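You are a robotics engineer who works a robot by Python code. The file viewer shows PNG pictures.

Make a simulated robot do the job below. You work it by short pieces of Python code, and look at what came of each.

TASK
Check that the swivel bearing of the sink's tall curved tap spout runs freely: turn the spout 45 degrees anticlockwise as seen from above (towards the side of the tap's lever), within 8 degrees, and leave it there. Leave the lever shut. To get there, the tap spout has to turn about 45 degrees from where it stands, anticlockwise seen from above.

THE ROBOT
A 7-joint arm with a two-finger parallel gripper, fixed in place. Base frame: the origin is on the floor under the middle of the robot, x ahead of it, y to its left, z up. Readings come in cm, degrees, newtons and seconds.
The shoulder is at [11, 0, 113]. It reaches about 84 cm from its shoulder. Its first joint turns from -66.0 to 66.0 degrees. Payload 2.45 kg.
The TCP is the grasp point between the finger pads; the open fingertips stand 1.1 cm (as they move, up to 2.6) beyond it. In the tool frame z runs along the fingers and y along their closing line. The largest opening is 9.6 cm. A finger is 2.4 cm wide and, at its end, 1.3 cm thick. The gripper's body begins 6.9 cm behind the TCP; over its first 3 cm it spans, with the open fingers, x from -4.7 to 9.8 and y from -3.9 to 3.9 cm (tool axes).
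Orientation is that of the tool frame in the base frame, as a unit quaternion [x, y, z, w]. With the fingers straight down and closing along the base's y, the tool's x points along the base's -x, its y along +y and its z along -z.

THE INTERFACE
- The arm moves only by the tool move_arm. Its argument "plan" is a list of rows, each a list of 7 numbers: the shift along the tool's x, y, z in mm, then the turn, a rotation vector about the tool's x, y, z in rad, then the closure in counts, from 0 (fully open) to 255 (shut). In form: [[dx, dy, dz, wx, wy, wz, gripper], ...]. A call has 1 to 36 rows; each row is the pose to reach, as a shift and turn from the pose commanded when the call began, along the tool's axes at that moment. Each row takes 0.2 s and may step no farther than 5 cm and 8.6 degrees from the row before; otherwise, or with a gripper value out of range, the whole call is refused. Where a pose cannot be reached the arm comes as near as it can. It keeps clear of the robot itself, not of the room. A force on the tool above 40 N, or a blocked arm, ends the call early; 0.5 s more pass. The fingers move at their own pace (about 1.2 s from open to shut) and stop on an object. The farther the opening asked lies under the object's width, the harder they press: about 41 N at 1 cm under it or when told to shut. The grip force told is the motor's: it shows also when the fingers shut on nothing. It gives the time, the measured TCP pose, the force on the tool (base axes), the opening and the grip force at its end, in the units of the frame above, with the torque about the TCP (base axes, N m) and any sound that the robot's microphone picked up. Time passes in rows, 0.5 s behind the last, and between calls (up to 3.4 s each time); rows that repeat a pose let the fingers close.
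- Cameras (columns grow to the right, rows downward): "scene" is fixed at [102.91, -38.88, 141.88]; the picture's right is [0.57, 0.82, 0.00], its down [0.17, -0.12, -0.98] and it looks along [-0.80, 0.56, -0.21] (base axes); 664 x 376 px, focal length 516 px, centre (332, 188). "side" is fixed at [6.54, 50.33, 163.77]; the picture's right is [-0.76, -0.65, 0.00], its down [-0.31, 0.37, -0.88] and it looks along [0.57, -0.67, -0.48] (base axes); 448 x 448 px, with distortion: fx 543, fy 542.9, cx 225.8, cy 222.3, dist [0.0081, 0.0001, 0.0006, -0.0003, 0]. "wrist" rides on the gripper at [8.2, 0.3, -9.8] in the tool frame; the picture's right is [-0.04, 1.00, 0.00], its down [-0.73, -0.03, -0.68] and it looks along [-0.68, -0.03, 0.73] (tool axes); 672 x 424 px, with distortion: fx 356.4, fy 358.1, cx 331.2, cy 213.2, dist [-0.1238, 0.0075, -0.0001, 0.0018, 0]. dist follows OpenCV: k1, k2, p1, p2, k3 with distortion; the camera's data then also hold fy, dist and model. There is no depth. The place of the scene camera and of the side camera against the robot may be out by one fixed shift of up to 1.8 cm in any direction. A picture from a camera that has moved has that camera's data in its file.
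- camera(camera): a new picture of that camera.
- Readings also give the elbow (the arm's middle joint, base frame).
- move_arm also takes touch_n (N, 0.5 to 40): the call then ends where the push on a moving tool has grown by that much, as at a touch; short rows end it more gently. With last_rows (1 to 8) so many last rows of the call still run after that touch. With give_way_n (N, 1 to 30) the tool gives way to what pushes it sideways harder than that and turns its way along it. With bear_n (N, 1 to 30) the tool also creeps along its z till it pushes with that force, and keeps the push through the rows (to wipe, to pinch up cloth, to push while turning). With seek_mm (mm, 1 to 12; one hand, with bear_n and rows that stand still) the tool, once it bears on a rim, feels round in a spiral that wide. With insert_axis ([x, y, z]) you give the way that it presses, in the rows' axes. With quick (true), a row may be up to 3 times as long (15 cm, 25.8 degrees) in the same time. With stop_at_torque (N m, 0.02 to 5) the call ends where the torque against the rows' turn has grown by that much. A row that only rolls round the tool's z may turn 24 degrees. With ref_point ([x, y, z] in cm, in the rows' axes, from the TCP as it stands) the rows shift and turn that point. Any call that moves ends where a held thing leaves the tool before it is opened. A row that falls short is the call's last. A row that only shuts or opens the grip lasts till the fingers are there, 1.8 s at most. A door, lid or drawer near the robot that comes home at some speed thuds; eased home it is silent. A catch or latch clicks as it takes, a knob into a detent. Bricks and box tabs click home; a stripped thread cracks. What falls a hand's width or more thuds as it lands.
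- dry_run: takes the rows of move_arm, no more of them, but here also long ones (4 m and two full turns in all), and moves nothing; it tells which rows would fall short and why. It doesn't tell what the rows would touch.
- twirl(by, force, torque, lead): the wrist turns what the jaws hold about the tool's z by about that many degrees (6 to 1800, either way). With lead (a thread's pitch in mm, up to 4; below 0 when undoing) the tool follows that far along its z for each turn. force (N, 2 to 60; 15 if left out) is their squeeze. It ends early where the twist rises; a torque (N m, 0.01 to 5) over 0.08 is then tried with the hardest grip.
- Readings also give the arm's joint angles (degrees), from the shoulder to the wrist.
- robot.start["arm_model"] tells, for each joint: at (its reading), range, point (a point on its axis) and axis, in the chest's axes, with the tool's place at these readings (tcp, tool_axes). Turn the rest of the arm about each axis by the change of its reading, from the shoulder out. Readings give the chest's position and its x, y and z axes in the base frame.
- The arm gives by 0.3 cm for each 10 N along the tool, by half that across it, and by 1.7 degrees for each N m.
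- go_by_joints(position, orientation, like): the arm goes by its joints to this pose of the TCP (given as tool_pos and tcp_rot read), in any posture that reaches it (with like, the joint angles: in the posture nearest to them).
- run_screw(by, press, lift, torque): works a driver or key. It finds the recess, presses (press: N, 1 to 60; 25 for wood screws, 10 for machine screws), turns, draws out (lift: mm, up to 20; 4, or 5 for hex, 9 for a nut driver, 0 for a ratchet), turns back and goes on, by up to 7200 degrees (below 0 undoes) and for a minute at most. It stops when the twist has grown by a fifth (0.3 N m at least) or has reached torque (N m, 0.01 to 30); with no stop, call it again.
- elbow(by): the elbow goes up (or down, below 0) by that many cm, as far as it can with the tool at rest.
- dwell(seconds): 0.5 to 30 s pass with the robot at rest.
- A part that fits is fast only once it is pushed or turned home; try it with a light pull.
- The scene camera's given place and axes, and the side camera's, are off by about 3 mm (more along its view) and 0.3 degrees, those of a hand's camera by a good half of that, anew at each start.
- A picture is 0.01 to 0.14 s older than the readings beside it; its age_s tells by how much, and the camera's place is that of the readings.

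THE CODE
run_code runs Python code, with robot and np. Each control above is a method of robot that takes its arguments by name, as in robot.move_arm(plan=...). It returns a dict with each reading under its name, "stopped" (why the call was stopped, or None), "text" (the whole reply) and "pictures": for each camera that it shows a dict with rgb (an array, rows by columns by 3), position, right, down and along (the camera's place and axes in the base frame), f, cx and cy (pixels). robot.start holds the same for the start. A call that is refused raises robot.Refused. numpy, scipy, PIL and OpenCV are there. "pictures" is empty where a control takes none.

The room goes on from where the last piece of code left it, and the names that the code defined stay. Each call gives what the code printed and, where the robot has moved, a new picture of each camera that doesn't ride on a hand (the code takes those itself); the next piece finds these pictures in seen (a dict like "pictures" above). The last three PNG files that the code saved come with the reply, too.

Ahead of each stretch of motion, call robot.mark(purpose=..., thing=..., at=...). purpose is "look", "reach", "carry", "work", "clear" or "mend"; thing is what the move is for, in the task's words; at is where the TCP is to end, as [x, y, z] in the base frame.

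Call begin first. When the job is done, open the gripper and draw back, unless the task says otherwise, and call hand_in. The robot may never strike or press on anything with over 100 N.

Request:
begin()

```text
The code runs in /workdir/runs/start0.
time: 0.0
tool_pos: [36.75, -23.72, 133.21]
tcp_rot: [0.0, 1.0, 0.0, 0.0]
force: [-0.5, 0.1, 0.0]
moment: [-0.02, 0.0, -0.02]
opening: 9.59
grip_force: 0.1
joint angles: [38.7, 7.4, -4.4, 68.1, 0.5, 104.5, -42.9]
elbow: [16.43, -4.53, 144.66]
chest position: [10.94, -0.0, 113.14]
chest axes: [[1.0, 0.0002, 0.0], [-0.0002, 1.0, 0.0], [0.0, 0.0, 1.0]]
at 0 s; pictures: scene, side
```

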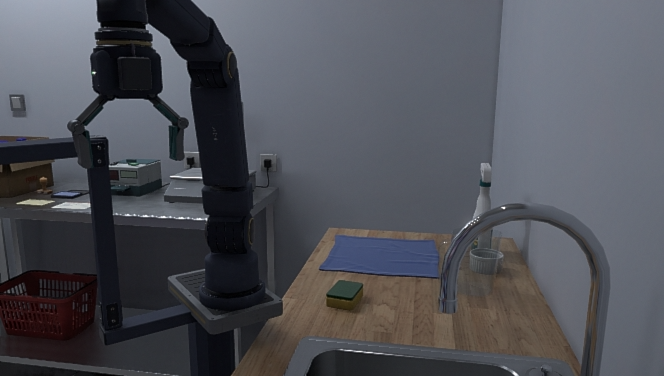

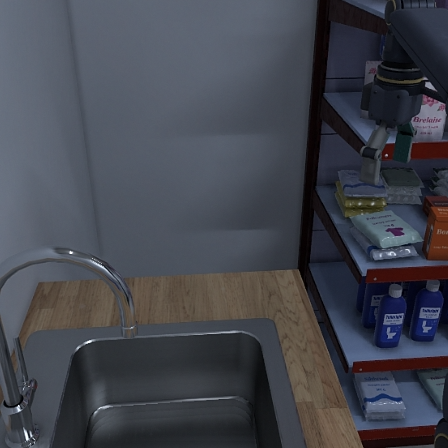

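```python
from PIL import Image
import cv2
print({k:v for k,v in robot.start.items() if k not in('pictures','text')})
P=robot.start['pictures']
for k,p in P.items():
    print(k,{a:b for a,b in p.items() if a!='rgb'})
w=robot.camera(camera='wrist')
print(w['text'])
W0=w['pictures']['wrist']
print({a:b for a,b in W0.items() if a!='rgb'})
def crop(p,box,s,name):
    im=Image.fromarray(np.asarray(p['rgb']).astype(np.uint8)).crop(box)
    im=im.resize((im.width*s,im.height*s),Image.BICUBIC); im.save(name)
crop(P['scene'],(420,180,664,376),5,'a.png')
crop(P['side'],(0,230,200,448),5,'b.png')
crop(W0,(0,0,672,424),2,'c.png')
```

```text
{'stopped': None, 'time': 0.0, 'tool_pos': [36.75, -23.72, 133.21], 'tcp_rot': [0.0, 1.0, 0.0, 0.0], 'force': [-0.5, 0.1, 0.0], 'moment': [-0.02, 0.0, -0.02], 'opening': 9.59, 'grip_force': 0.1, 'joint angles': [38.7, 7.4, -4.4, 68.1, 0.5, 104.5, -42.9], 'elbow': [16.43, -4.53, 144.66], 'chest position': [10.94, -0.0, 113.14], 'chest axes': [[1.0, 0.0002, 0.0], [-0.0002, 1.0, 0.0], [0.0, 0.0, 1.0]], 'arm_model': {'at': [38.71, 7.39, -4.36, 68.1, 0.55, 104.53, -42.93], 'range': [[-64.0, 64.0], [-84.0, 118.0], [-147.0, 147.0], [2.0, 147.0], [-164.0, 164.0], [-115.0, 115.0], [-172.0, 172.0]], 'point': [[0.0, 0.0, -11.6], [0.0, 0.0, 0.0], [0.97, -0.78, 9.59], [5.25, -4.48, 31.62], [11.51, -10.25, 36.7], [25.86, -23.59, 41.78], [25.86, -23.59, 35.28]], 'axis': [[0.0, 0.0, -1.0], [0.6254, 0.7803, 0.0], [0.1003, -0.0804, 0.9917], [0.6824, 0.7309, -0.0098], [0.7092, -0.6588, 0.251], [0.6807, 0.7326, -0.0005], [-0.0003, -0.0005, -1.0]], 'slides': [False, False, False, False, False, False, False], 'tcp': [25.85, -23.6, 20.12], 'tool_axes': [[-1.0, -0.0006, 0.0003], [-0.0006, 1.0, -0.0005], [-0.0003, -0.0005, -1.0]]}}
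scene {'position': array([102.91, -38.88, 141.88]), 'right': array([0.5704, 0.8214, 0.    ]), 'down': array([ 0.1684, -0.117 , -0.9787]), 'along': array([-0.8039,  0.5583, -0.2051]), 'f': 516.5, 'cx': 332.0, 'cy': 188.0, 'age_s': 0.041}
wrist {'position': array([ 28.84, -23.24, 142.95]), 'right': array([ 0.0403,  0.9992, -0.0018]), 'down': array([ 0.7339, -0.0284,  0.6787]), 'along': array([ 0.678 , -0.0286, -0.7344]), 'f': 356.4, 'cx': 331.2, 'cy': 213.2, 'fy': 358.1, 'dist': array([-1.238e-01,  7.500e-03, -1.000e-04,  1.800e-03,  0.000e+00]), 'model': 'radial', 'age_s': 0.039}
side {'position': array([  6.54,  50.33, 163.77]), 'right': array([-0.7635, -0.6458,  0.    ]), 'down': array([-0.3123,  0.3692, -0.8753]), 'along': array([ 0.5653, -0.6683, -0.4836]), 'f': 543.0, 'cx': 225.8, 'cy': 222.3, 'fy': 542.9, 'dist': array([ 0.0081,  0.0001,  0.0006, -0.0003,  0.    ]), 'model': 'radial', 'age_s': 0.051}
taken
{'position': array([ 28.84, -23.24, 142.95]), 'right': array([ 0.0403,  0.9992, -0.0018]), 'down': array([ 0.7339, -0.0284,  0.6787]), 'along': array([ 0.678 , -0.0286, -0.7344]), 'f': 356.4, 'cx': 331.2, 'cy': 213.2, 'fy': 358.1, 'dist': array([-1.238e-01,  7.500e-03, -1.000e-04,  1.800e-03,  0.000e+00]), 'model': 'radial', 'age_s': 0.039}
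at 0 s; pictures: a.png, b.png, c.png
```

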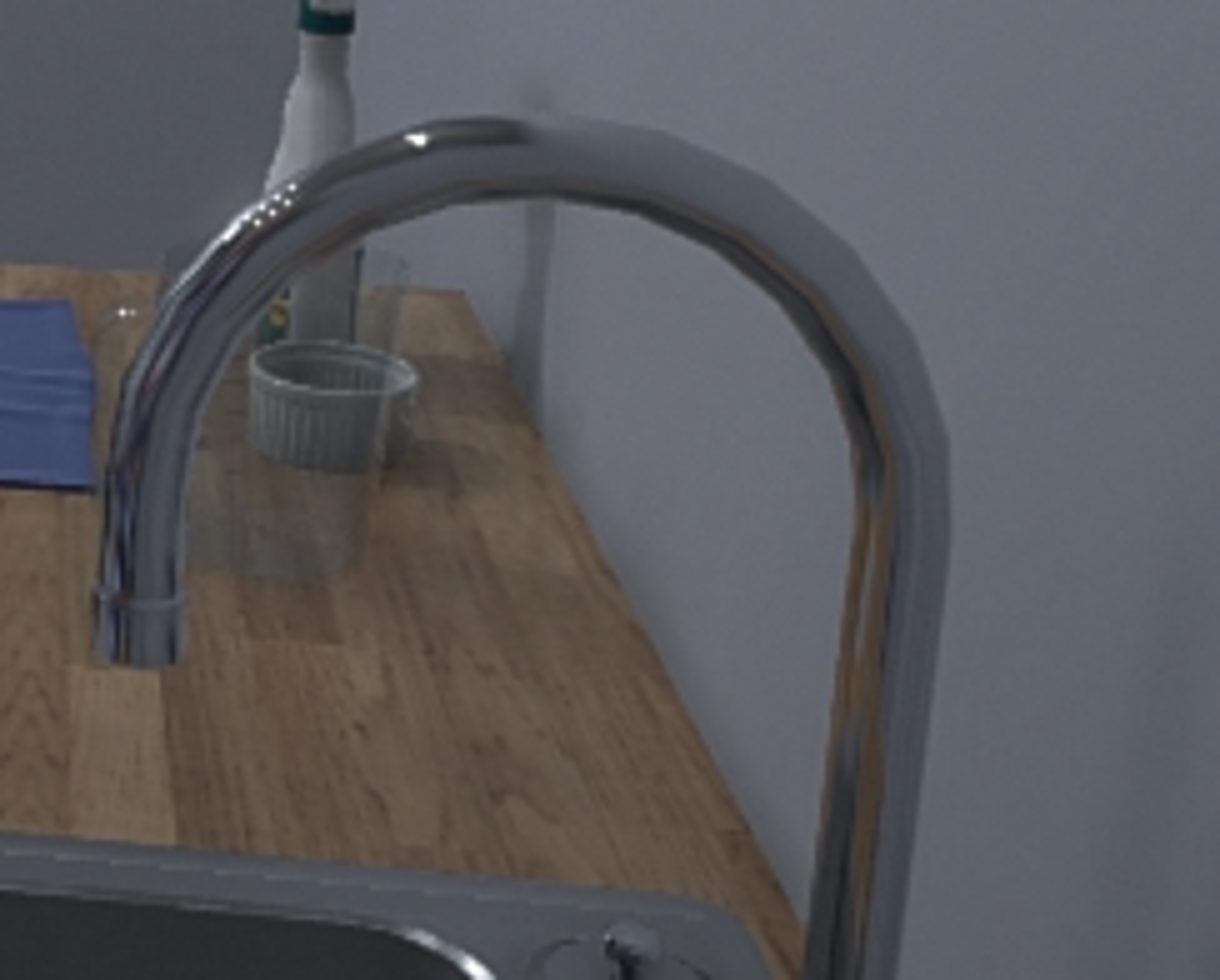

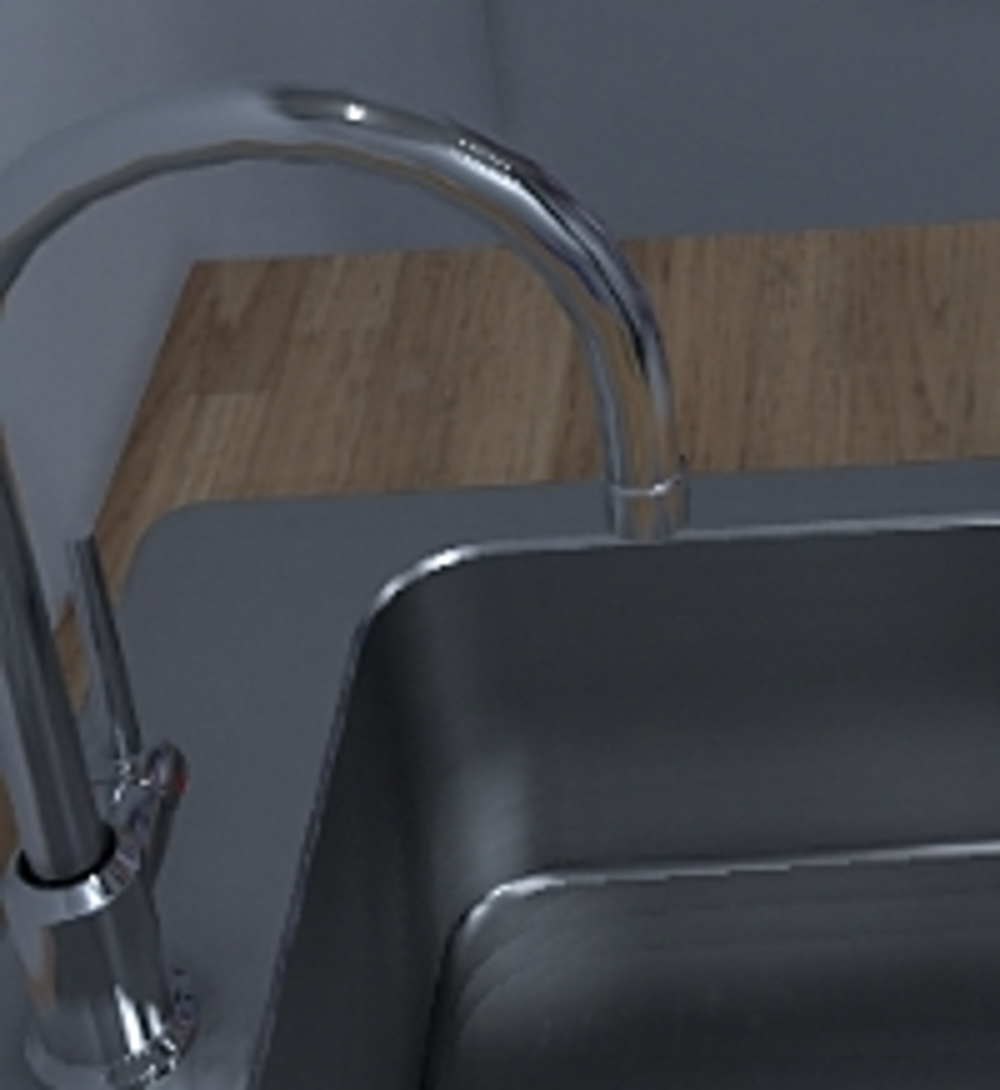

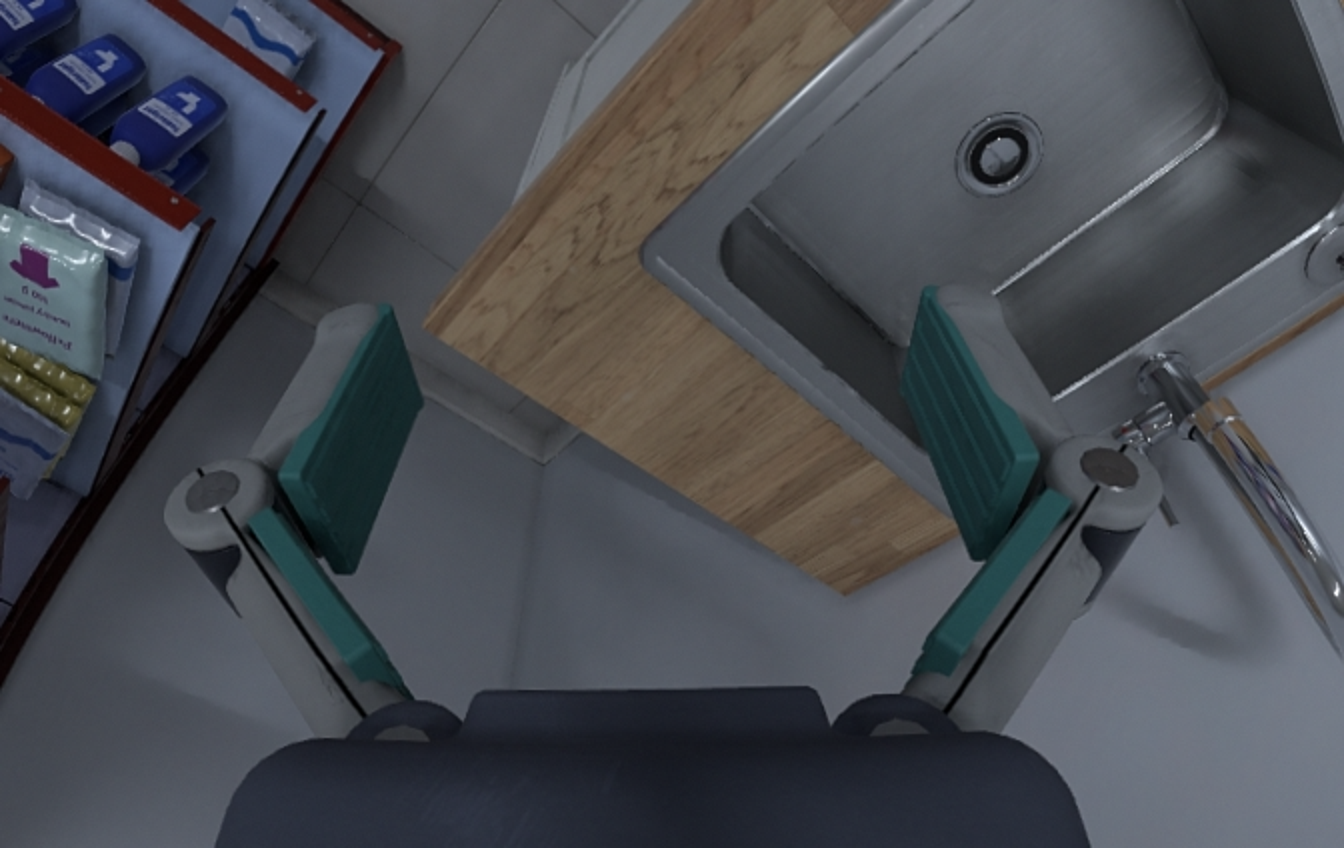

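```python
def Kd(p):
    K=np.array([[p['f'],0,p['cx']],[0,p.get('fy',p['f']),p['cy']],[0,0,1.]])
    return K,np.array(p.get('dist',np.zeros(5)),float)
def Rm(p): return np.array([p['right'],p['down'],p['along']],float)
def ray(p,uv):
    K,d=Kd(p)
    n=cv2.undistortPoints(np.array([[uv]],float),K,d)[0,0]
    v=Rm(p).T@np.array([n[0],n[1],1]); return np.array(p['position'],float),v/np.linalg.norm(v)
def proj(p,X,sh=np.zeros(3)):
    X=np.atleast_2d(X).astype(float); K,d=Kd(p)
    c=(X-np.array(p['position'])-sh)@Rm(p).T
    return cv2.projectPoints(c.reshape(-1,1,3),np.zeros(3),np.zeros(3),K,d)[0][:,0]
def tri(obs):
    A=np.zeros((3,3));b=np.zeros(3);rs=[ray(p,uv) for p,uv in obs]
    for o,v in rs:
        M=np.eye(3)-np.outer(v,v);A+=M;b+=M@o
    X=np.linalg.solve(A,b)
    return X,[round(float(np.linalg.norm(np.cross(X-o,v))),2) for o,v in rs]
def onz(p,uv,z):
    o,v=ray(p,uv); return o+v*(z-o[2])/v[2]
S0,D0=P['scene'],P['side']
print('tip',tri([(S0,(447.6,311.5)),(D0,(130,335.6))]))
print('ring',tri([(S0,(448,299.5)),(D0,(129.5,326))]))
print('base',tri([(W0,(1165/2,378/2)),(D0,(110/5,230+1030/5))]))
print('corner',tri([(W0,(846/2,596/2)),(D0,(193/5,230+262/5))]))
print('corner2',tri([(W0,(423/2,327/2)),(D0,(298,269))]))
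print('lever tip',tri([(W0,(1173/2,523/2)),(D0,(80/5,230+540/5))]))
crop(W0,(520,140,672,360),5,'c.png')
crop(D0,(330,60,448,200),7,'b.png')
crop(S0,(50,60,220,180),7,'a.png')
```

```text
tip (array([ 57.38748623,  12.15090591, 110.46773377]), [0.06, 0.06])
ring (array([ 57.36869046,  12.0974636 , 112.25009038]), [0.08, 0.08])
base (array([72.06843244, 25.15716414, 90.26599564]), [0.59, 0.59])
corner (array([109.45305678,  -2.1161592 ,  89.0986753 ]), [0.47, 0.47])
corner2 (array([ 65.74349433, -47.43036494,  88.17741219]), [0.08, 0.08])
lever tip (array([ 76.76331751,  20.24902908, 105.00306884]), [0.39, 0.39])
at 0 s; pictures: c.png, b.png, a.png
```

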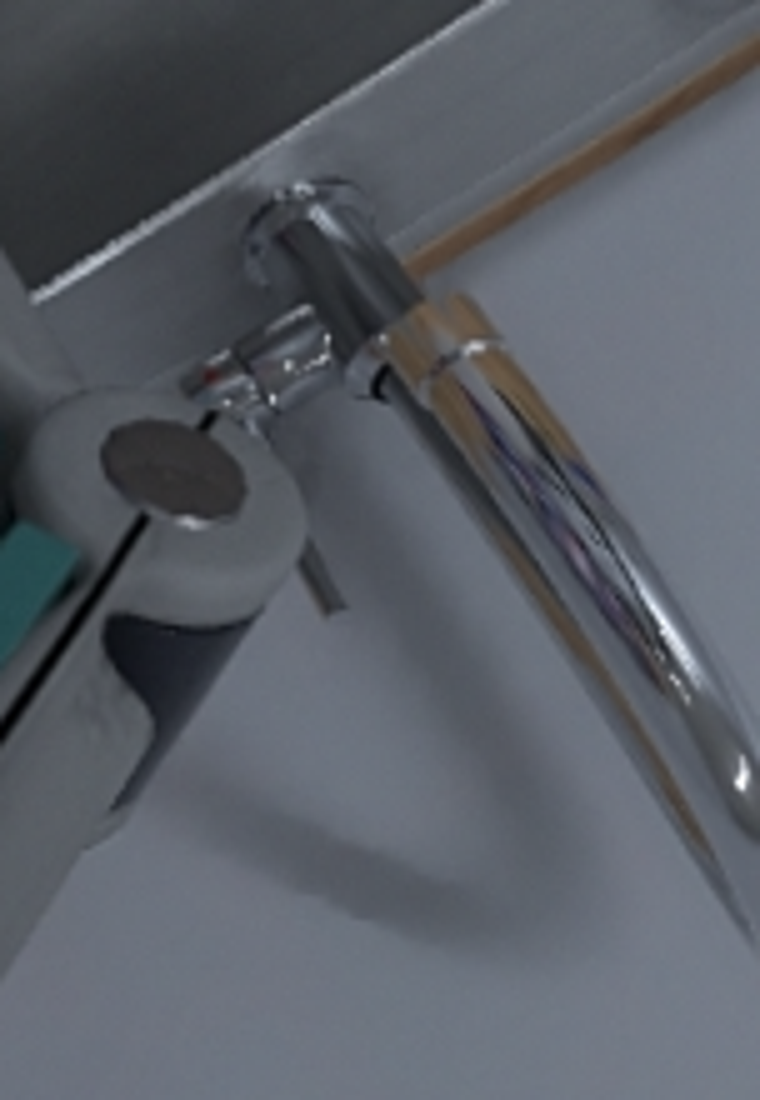

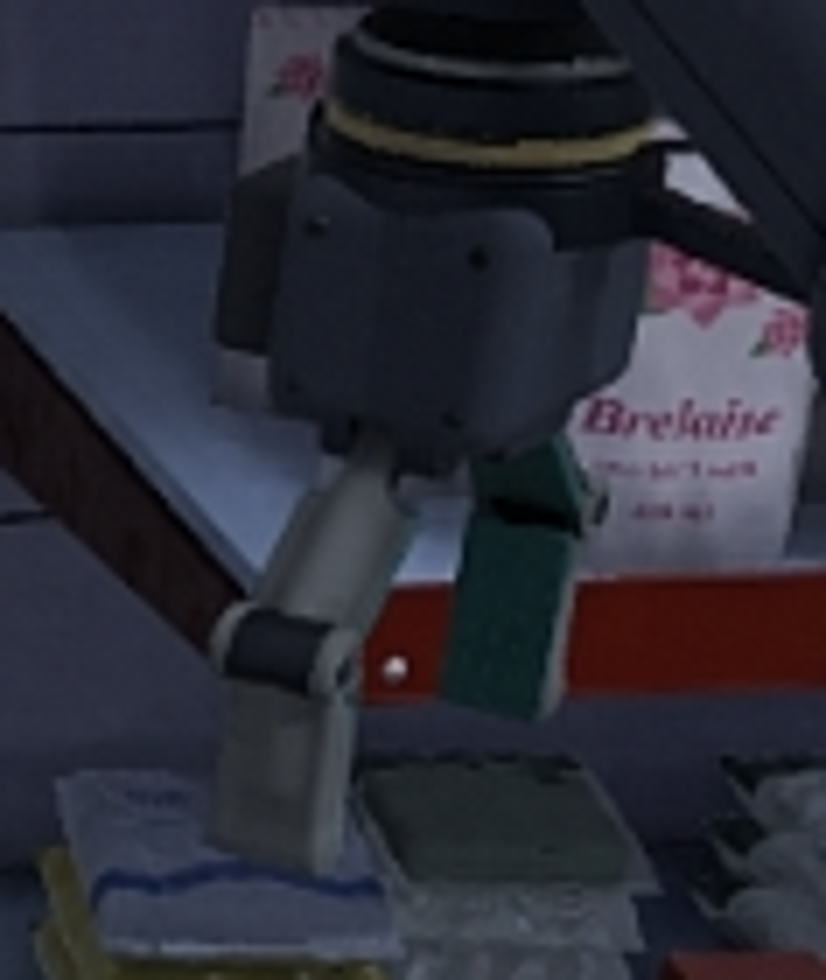

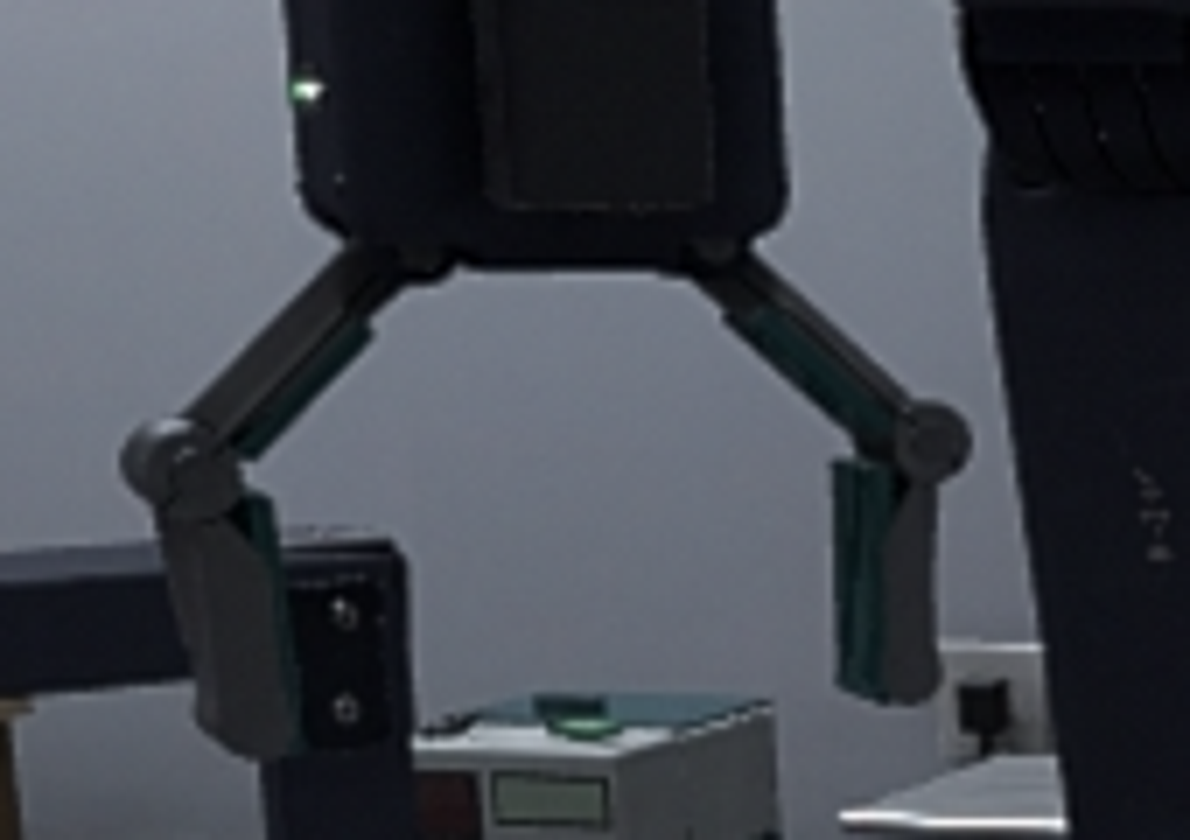

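```python
from scipy.optimize import least_squares
def cp(pts,ox,oy,s): return [((x+.5)/s-.5+ox,(y+.5)/s-.5+oy) for x,y in pts]
eS=cp([(105,520),(120,385),(250,205),(350,150),(460,115),(650,128),(770,180),(850,250),(915,345),(950,440),(950,540),(935,700),(905,960),(190,500),(200,420),(240,335),(310,270),(400,222),(480,202),(560,202),(640,217),(720,255),(790,315),(830,385),(852,460),(850,530),(830,720),(805,950)],420,180,5)
eD=cp([(230,82),(350,90),(450,118),(540,168),(610,240),(660,325),(680,440),(10,295),(60,230),(150,180),(250,160),(350,168),(430,195),(500,240),(560,305),(592,370),(606,460),(55,630),(105,820),(25,860),(0,760)],0,230,5)
eW=cp([(390,400),(560,650),(750,935),(505,348),(610,500),(700,665),(758,770),(432,395),(735,815)],520,140,5)
def curve(ax,ay,zc,R,yaw,ztip=110.4,n=300):
    u=np.array([np.cos(yaw),np.sin(yaw),0]);A=np.array([ax,ay,0.]);Z=np.array([0,0,1.])
    a=[A+Z*z for z in np.linspace(98,zc,n)]
    b=[A+u*R*(1-np.cos(t))+Z*(zc+R*np.sin(t)) for t in np.linspace(0,np.pi,2*n)]
    c=[A+u*2*R+Z*z for z in np.linspace(zc,ztip,n//3)]
    return np.array(a+b+c)
def dists(p,pts,C,sh):
    out=[]
    for uv in pts:
        o,v=ray(p,uv); out.append(np.linalg.norm(np.cross(C-o-sh,v),axis=1).min())
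    return np.array(out)
def pd(p,uv,X,sh):
    o,v=ray(p,uv);return np.cross(X-o-sh,v)
def res(q,useW=True):
    C=curve(*q[:5]);r=q[5];sh=q[6:9]
    o=[dists(S0,eS,C,sh)-r,dists(D0,eD,C,sh)-r,sh*(0.05 if useW else 10)]
    if useW:o.append(dists(W0,eW,C,0)-r)
    return np.concatenate(o)
q0=[72,25,115,10,np.radians(222),1.2,0,0,0]
for u in (False,True):
    f=least_squares(res,q0,args=(u,),diff_step=1e-4);q=f.x
    print(q.round(2),np.degrees(q[4]),np.std(f.fun)); print(f.fun.round(2))
# fingertips
T=np.array(robot.start['tool_pos'])
for s in(-1,1):
  for dx in(-1.2,1.2):
    X=T+[dx,s*4.8,-1.1]
    print(s,dx,((proj(S0,X)-[50,60]+.5)*7).round(),((proj(D0,X)-[330,60]+.5)*7).round(),(proj(W0,X)*2).round())
```

```text
[ 71.12  25.31 115.73   9.52   3.89   1.13  -0.     0.    -0.  ] 223.121959954001 0.09275689757652737
[-0.08 -0.   -0.04 -0.09  0.07  0.1   0.13  0.05  0.02  0.09  0.01  0.09
  0.1   0.07  0.03 -0.02  0.06  0.03 -0.03 -0.04 -0.11 -0.13 -0.15 -0.05
 -0.04  0.03  0.01  0.01 -0.19 -0.16 -0.06 -0.01 -0.08 -0.    0.02  0.23
  0.23  0.16  0.02 -0.08 -0.11 -0.08 -0.06 -0.1  -0.14  0.1   0.17  0.03
 -0.03 -0.    0.   -0.  ]
[ 68.55  20.63 118.81   9.57   3.83   1.08  -2.96  -4.24   3.11] 219.59695518123573 0.2071770104958366
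[-0.13 -0.08 -0.13 -0.14  0.08  0.18  0.23  0.12  0.04  0.05 -0.1  -0.02
 -0.01  0.23  0.22  0.19  0.26  0.17  0.06  0.   -0.1  -0.13 -0.14  0.02
  0.09  0.21  0.2   0.2  -0.15 -0.04  0.11  0.21  0.14  0.14  0.07  0.21
  0.34  0.28  0.07 -0.12 -0.21 -0.21 -0.18 -0.14 -0.11 -0.11 -0.05  0.36
  0.31 -0.15 -0.21  0.16 -0.18 -0.13 -0.24 -0.36 -0.2  -0.02 -0.11 -0.81
 -0.45]
-1 -1.2 [[231. 725.]] [[571. 669.]] [[389. 300.]]
-1 1.2 [[258. 743.]] [[469. 643.]] [[422. 401.]]
1 -1.2 [[794. 678.]] [[375. 803.]] [[922. 282.]]
1 1.2 [[835. 694.]] [[268. 773.]] [[899. 386.]]
at 0 s; pictures: none, as the robot has not moved
```

```python
fS=cp([(300,750),(838,685),(880,700)],50,60,7); XS=[T+[1.2,-4.8,-1.1],T+[-1.2,4.8,-1.1],T+[1.2,4.8,-1.1]]
fD=cp([(535,718),(440,697)],330,60,7); XD=[T+[-1.2,-4.8,-1.1],T+[1.2,-4.8,-1.1]]
pairs=[((846/2,596/2),(193/5,230+262/5)),((423/2,327/2),(298,269)),(cp([(335,610)],520,140,5)[0],cp([(80,540)],0,230,5)[0]),(cp([(435,320)],520,140,5)[0],(129.6,335))]
def rs(sh):
    o=[pd(S0,a,X,sh) for a,X in zip(fS,XS)]+[pd(D0,a,X,sh) for a,X in zip(fD,XD)]
    for a,b in pairs:
        o1,v1=ray(W0,a);o2,v2=ray(D0,b);n=np.cross(v1,v2);o.append([(o2+sh-o1)@n/np.linalg.norm(n)])
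    X=tri([(S0,(447.3,311)),(D0,(129.6,335))])[0]+sh
    o.append(pd(W0,pairs[-1][0],X,0))
    return np.concatenate(o)
f=least_squares(rs,np.zeros(3));SH=f.x;print(SH,f.fun.round(2))
f=least_squares(res,q0,args=(False,),diff_step=1e-4);q=f.x.copy();q[:3]+=SH;print(q)
def overlay(p,C,box,s,name,sh=np.zeros(3)):
    im=Image.fromarray(np.asarray(p['rgb']).astype(np.uint8)).crop(box)
    im=np.array(im.resize((im.width*s,im.height*s),Image.BICUBIC))
    for u in proj(p,C,sh):
        x,y=(u-box[:2]+.5)*s
        if abs(x)<1e4 and abs(y)<1e4: cv2.circle(im,(int(x),int(y)),2,(255,0,0),-1)
    Image.fromarray(im).save(name)
C=curve(*q[:5],ztip=110.5+SH[2],n=15)
overlay(W0,C,(520,140,672,360),5,'c.png')
overlay(S0,C,(420,180,664,376),5,'a.png',SH)
overlay(D0,C,(0,230,200,448),5,'b.png',SH)
```

```text
[ 0.29563183 -1.09001959  0.54265689] [-0.01  0.31  0.39  0.06  0.28  0.17  0.07  0.29  0.16  0.31 -0.06  0.42
  0.38  0.04  0.26  0.24 -0.26  0.07  0.18 -0.07 -0.14 -0.21]
[ 7.14144226e+01  2.42235513e+01  1.16276757e+02  9.51714416e+00
  3.89421283e+00  1.12811483e+00 -1.31245984e-05  7.65210384e-06
 -5.62391323e-06]
at 0 s; pictures: c.png, a.png, b.png
```

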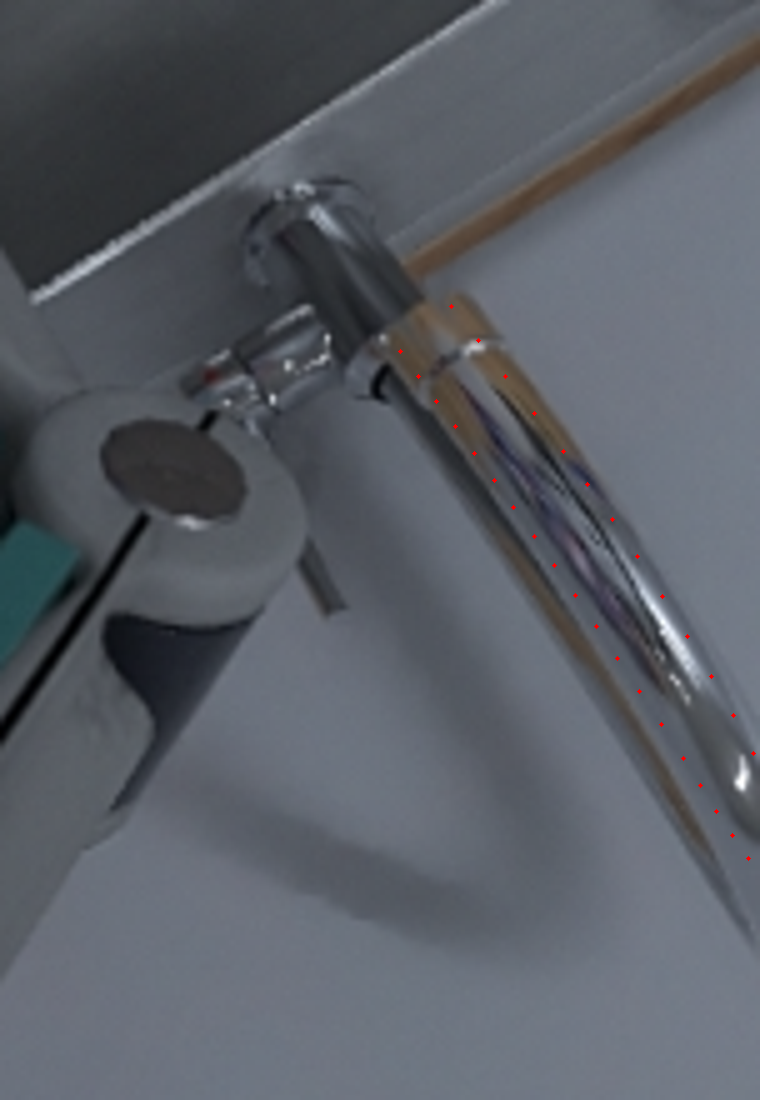

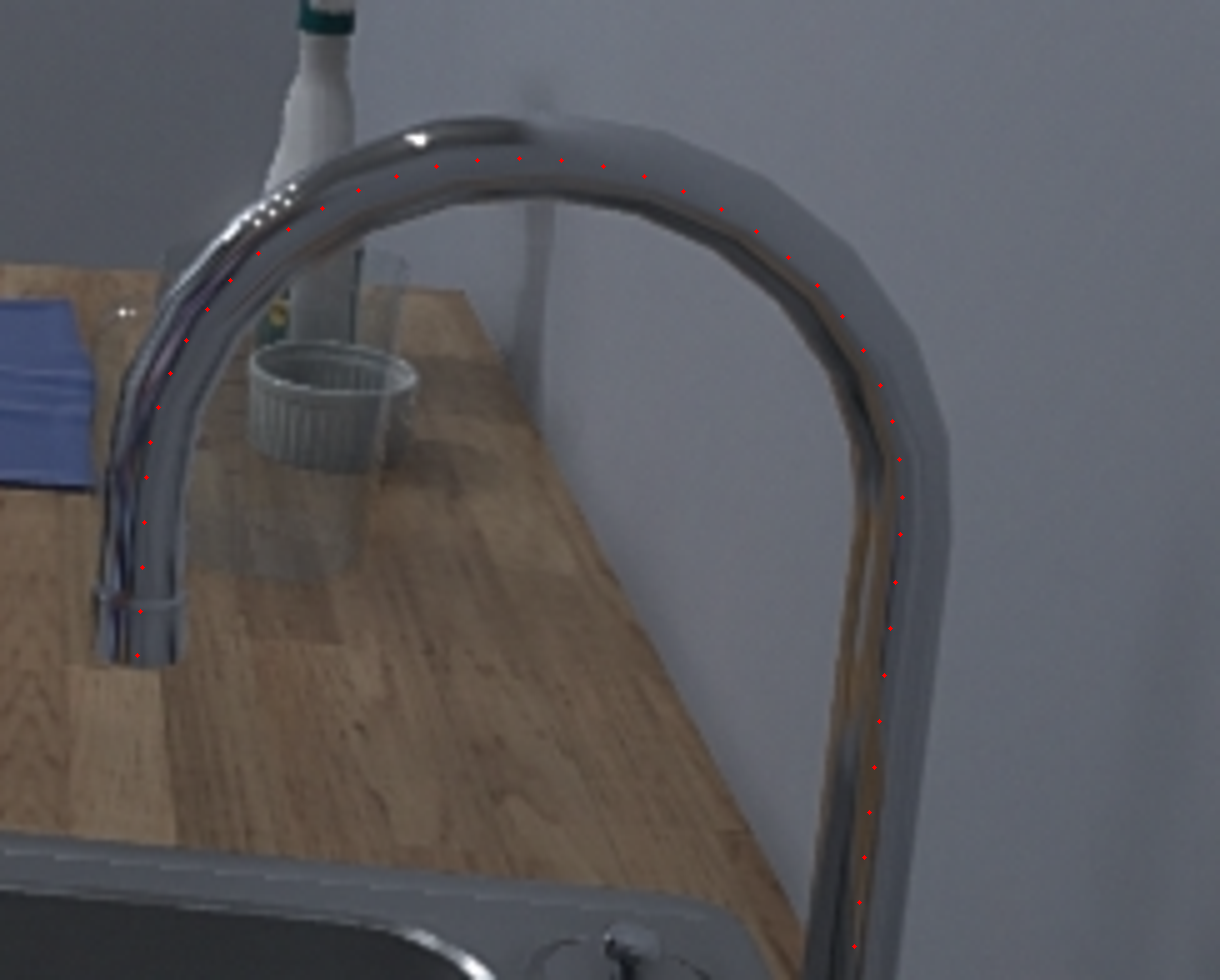

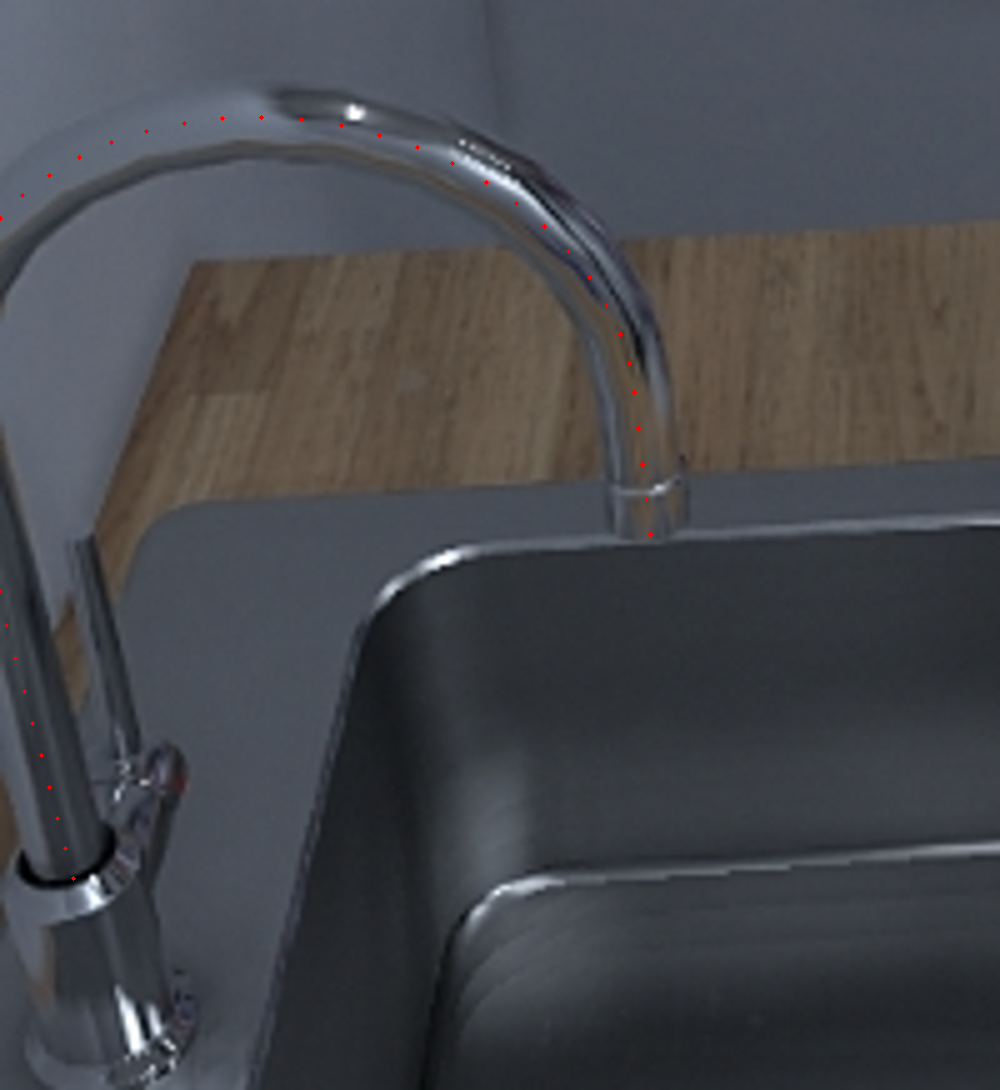

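```python
from scipy.spatial.transform import Rotation as Ro, Slerp
def toolR(head,dip):
    h,d=np.radians([head,dip])
    z=np.array([np.cos(h)*np.cos(d),np.sin(h)*np.cos(d),-np.sin(d)]);y=np.array([-np.sin(h),np.cos(h),0])
    return Ro.from_matrix(np.c_[np.cross(y,z),y,z])
cur=[np.array(robot.start['tool_pos']),Ro.from_quat(robot.start['tcp_rot'])]
def rows(poses):
    return [[*(cur[1].inv().apply(p-cur[0])*10).tolist(),*(cur[1].inv()*R).as_rotvec().tolist(),int(g)] for p,R,g in poses]
A=np.array([71.6,24.1,0]);yaw0=q[4];u0=np.array([np.cos(yaw0),np.sin(yaw0),0])
G=A+19.03*u0+[0,0,114.8];print(G)
def swing(G,R,A,angs,g):
    return [(A+Ro.from_euler('z',a,degrees=True).apply(G-A),Ro.from_euler('z',a,degrees=True)*R,g) for a in angs]
for h,d in[(5,35),(15,35),(10,40)]:
    R=toolR(h,d);pre=G-9*R.apply([0,0,1])
    r=robot.dry_run(plan=rows([(pre,R,0),(G,R,0)]+swing(G,R,A,[15,30,45,50],0)))
    print(h,d,r['text'])
```

```text
[ 57.70999649  11.09197546 114.8       ]
5 35 every row is in reach
15 35 every row is in reach
10 40 every row is in reach
at 0 s; pictures: scene, side
```

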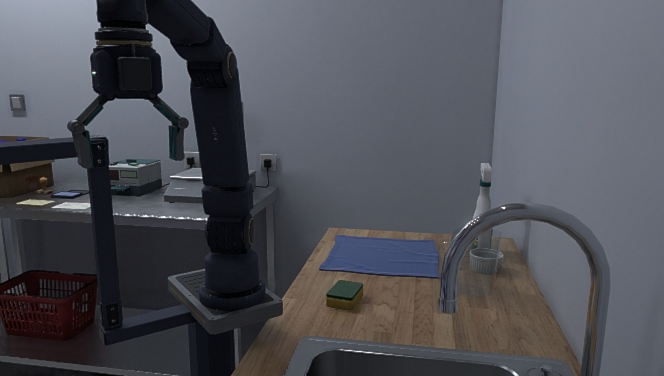

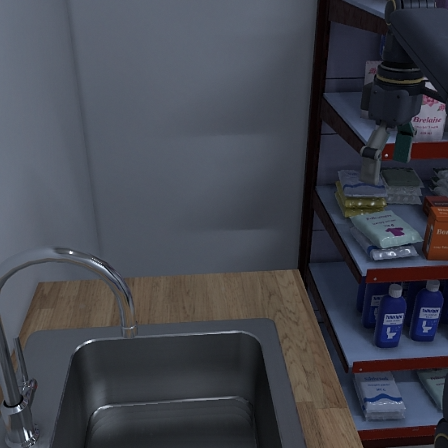

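```python
def go(poses,**k):
    r=robot.move_arm(plan=rows(poses),**k)
    if r['stopped'] is None: cur[0],cur[1]=poses[-1][0].copy(),poses[-1][1]
    else: cur[0],cur[1]=np.array(r['tool_pos']),Ro.from_quat(r['tcp_rot'])
    print(r['text']);return r
def ease(n): 
    t=np.arange(1,n+1)/n; return (1-np.cos(np.pi*t))/2
def line(p,R,g,n):
    s=Slerp([0,1],Ro.concatenate([cur[1],R]))
    return [(cur[0]+(p-cur[0])*t,s(min(t,1)),g) for t in ease(n)]
RG=toolR(15,35);pre=G-9*RG.apply([0,0,1])
pl=line(pre,RG,80,16)
print(robot.dry_run(plan=rows(pl))['text'])
robot.mark(purpose='reach',thing='tap spout',at=pre.round(1).tolist())
r=go(pl)
W1=robot.camera(camera='wrist')['pictures']['wrist']
overlay(W1,C,(0,0,672,424),2,'c.png')
```

```text
every row is in reach
time: 3.6
tool_pos: [50.78, 9.29, 119.67]
tcp_rot: [-0.116, 0.879, 0.06, 0.458]
force: [0.9, -0.4, 0.0]
moment: [0.0, 0.03, 0.0]
opening: 6.6
grip_force: 0.1
joint angles: [-3.2, -11.9, 7.6, 133.0, 50.2, 5.7, -51.3]
elbow: [7.06, 0.27, 145.3]
joints allow a turn about the tool's z of: [250.0, -240.0]
chest position: [10.94, -0.0, 113.14]
chest axes: [[1.0, 0.0, 0.0], [0.0, 1.0, 0.0], [0.0, 0.0, 1.0]]
at 4 s; pictures: scene, side, c.png
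```

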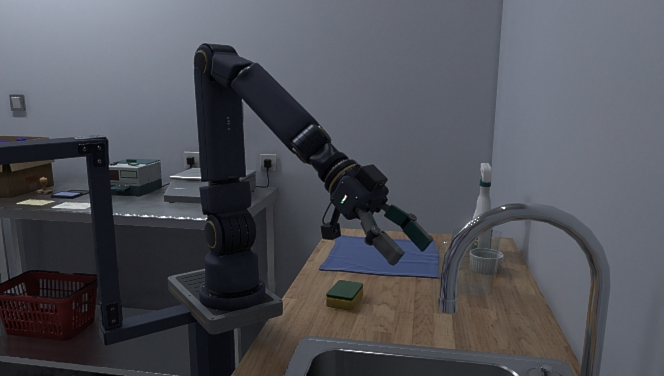

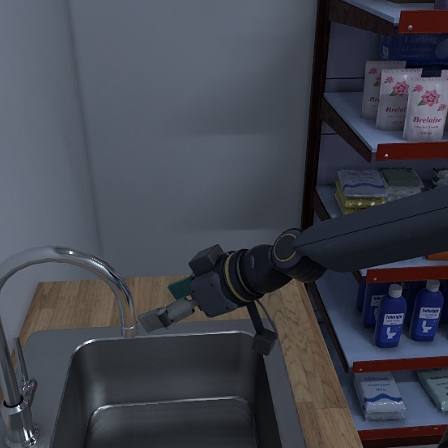

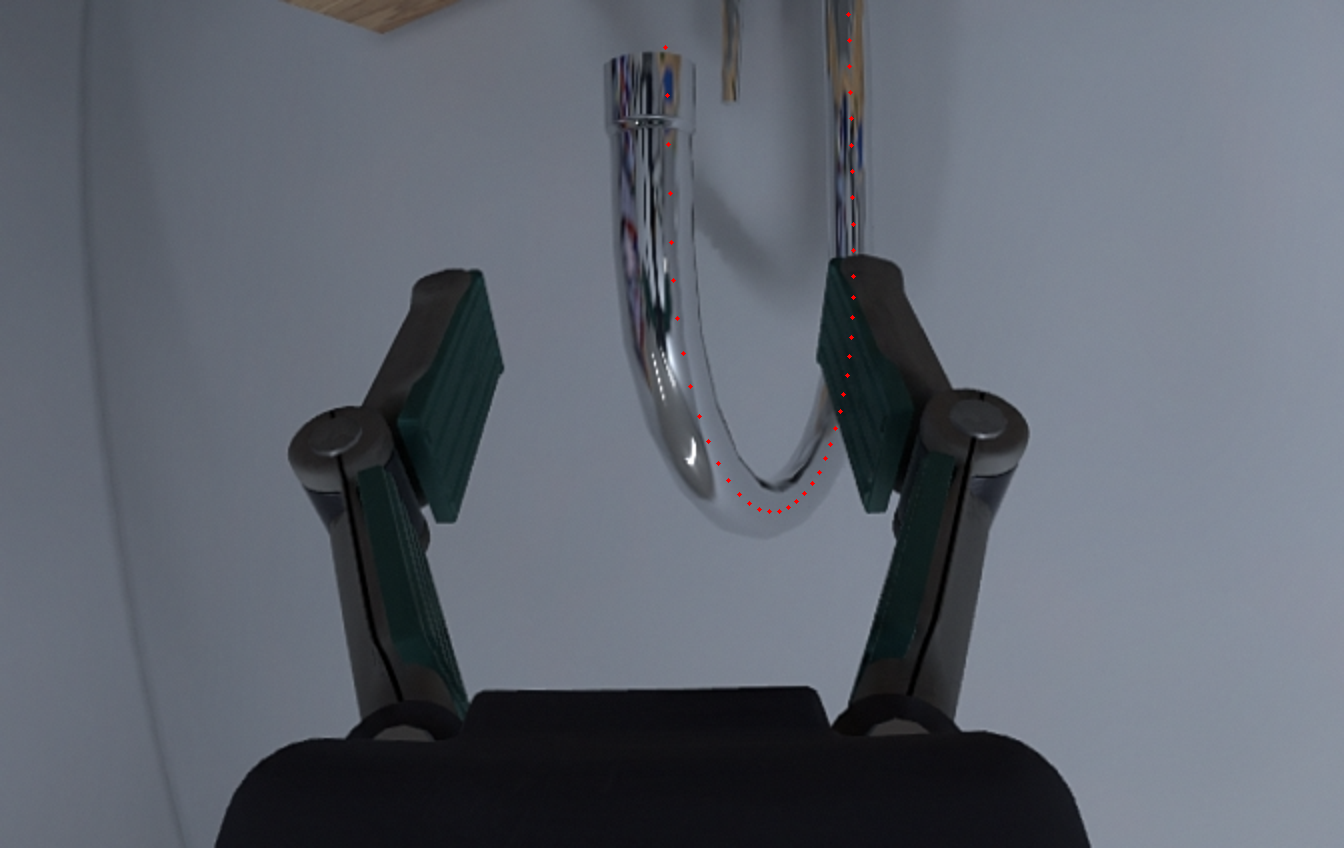

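```python
eW1=cp([(611,150),(614,240),(627,350),(655,440),(692,150),(695,240),(703,340),(720,415),(740,460),(765,538),(775,490),(824,10),(827,130),(831,240),(869,10),(871,130),(872,240)],0,0,2)
eW0r=cp([(390,400),(560,650),(750,935)],520,140,5); eW0n=cp([(610,500),(700,665),(432,395)],520,140,5)
def res2(x):
    Cc=curve(*x[:5]);r=x[5];s1=x[6:9];s2=x[9:12]
    return np.concatenate([dists(S0,eS,Cc,s1)-r,dists(D0,eD,Cc,s2)-r,3*(dists(W1,eW1,Cc,0)-r),
       .7*(dists(W0,eW0r,Cc[:450],0)-r),.7*(dists(W0,eW0n,Cc[600:],0)-r),(s1-SH)*.2,(s2-SH)*.2])
f=least_squares(res2,[*q[:6],*SH,*SH],x_scale=[1,1,1,1,.05,1]+[1]*6);x=f.x
print(x.round(2),np.degrees(x[4]));print(f.fun.round(2))
u0=np.array([np.cos(x[4]),np.sin(x[4]),0]);A=np.array([x[0],x[1],0]);print(A+2*x[3]*u0)
C=curve(*x[:5],ztip=111.2,n=15)
overlay(W1,C,(270,0,470,290),4,'c.png')
overlay(W0,C,(520,140,672,360),5,'b.png')
print(pre,RG.as_quat())
```

```text
[ 71.69  24.3  116.56   9.47   3.92   1.08   0.38  -0.68   0.57   0.54
  -0.94   1.17] 224.81191506774655
[-0.02  0.08  0.04 -0.03  0.09  0.07  0.08 -0.01 -0.02  0.08  0.03  0.11
  0.12  0.08  0.02 -0.04  0.06  0.06  0.03  0.06  0.02  0.02 -0.01  0.08
  0.06  0.1   0.09  0.09  0.02 -0.03  0.    0.01 -0.09 -0.01  0.03  0.08
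  0.04  0.01 -0.06 -0.08 -0.05  0.04  0.08  0.03 -0.02  0.09  0.16  0.15
  0.09  0.24  0.25  0.07 -0.12  0.06  0.1   0.09  0.04  0.09 -0.54 -0.74
  0.07  0.15 -0.14  0.16 -0.07 -0.18  0.02  0.06 -0.11 -0.1  -0.35 -0.1
  0.02  0.08  0.01  0.05  0.03  0.12]
[58.25110491 10.94067258  0.        ]
[ 50.58883545   9.18386611 119.96218793] [-0.11577815  0.87942233  0.06027029  0.45779829]
at 4 s; pictures: c.png, b.png
```

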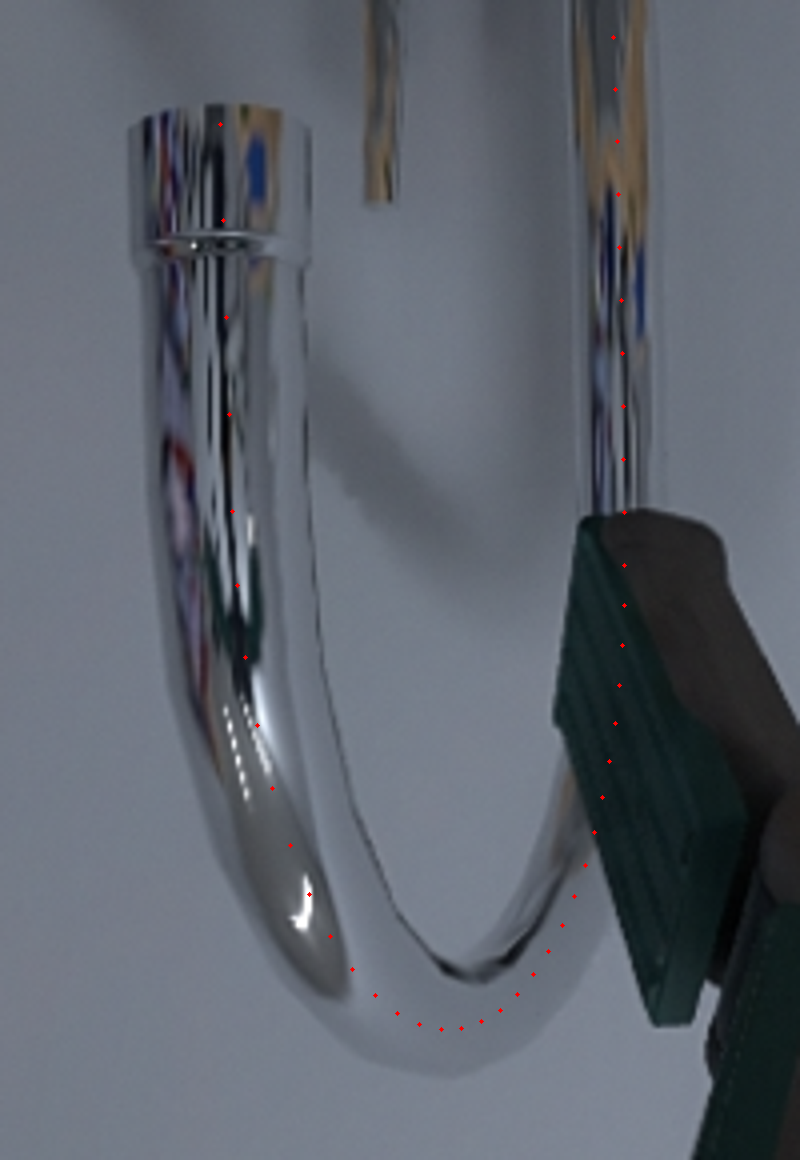

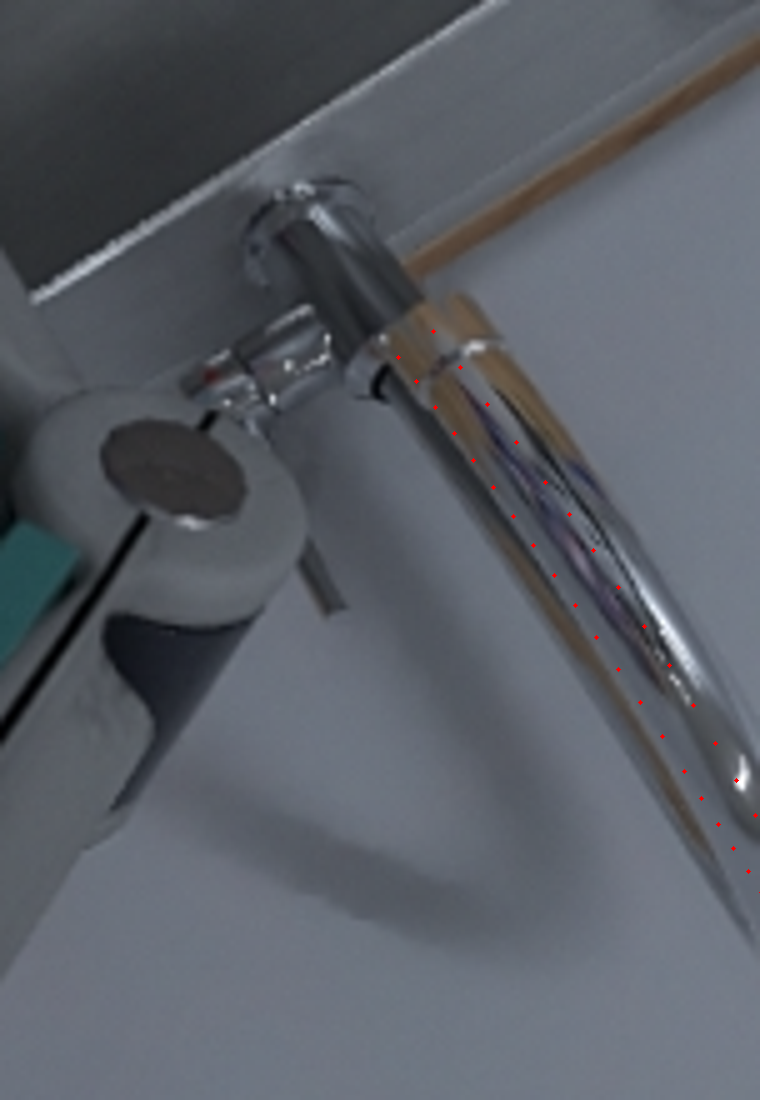

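```python
G=np.array([58.15,10.97,115.1])
robot.mark(purpose='reach',thing='tap spout',at=G.round(1).tolist())
pl=line(G,RG,110,6)+[(G,RG,208)]
r=go(pl)
W2=robot.camera(camera='wrist')['pictures']['wrist']
overlay(W2,C,(0,0,672,424),2,'c.png')
```

```text
time: 7.6
tool_pos: [58.15, 11.06, 114.97]
tcp_rot: [-0.116, 0.879, 0.061, 0.458]
force: [-0.1, 0.4, -0.3]
moment: [-0.01, 0.0, -0.02]
opening: 2.22
grip_force: 15.5
joint angles: [-49.8, 8.4, -40.6, 124.5, -50.4, -9.8, 51.3]
elbow: [16.86, 4.0, 144.72]
joints allow a turn about the tool's z of: [310.0, -240.0]
chest position: [10.94, -0.0, 113.14]
chest axes: [[1.0, 0.0, 0.0], [0.0, 1.0, 0.0], [0.0, 0.0, 1.0]]
at 8 s; pictures: scene, side, c.png
```

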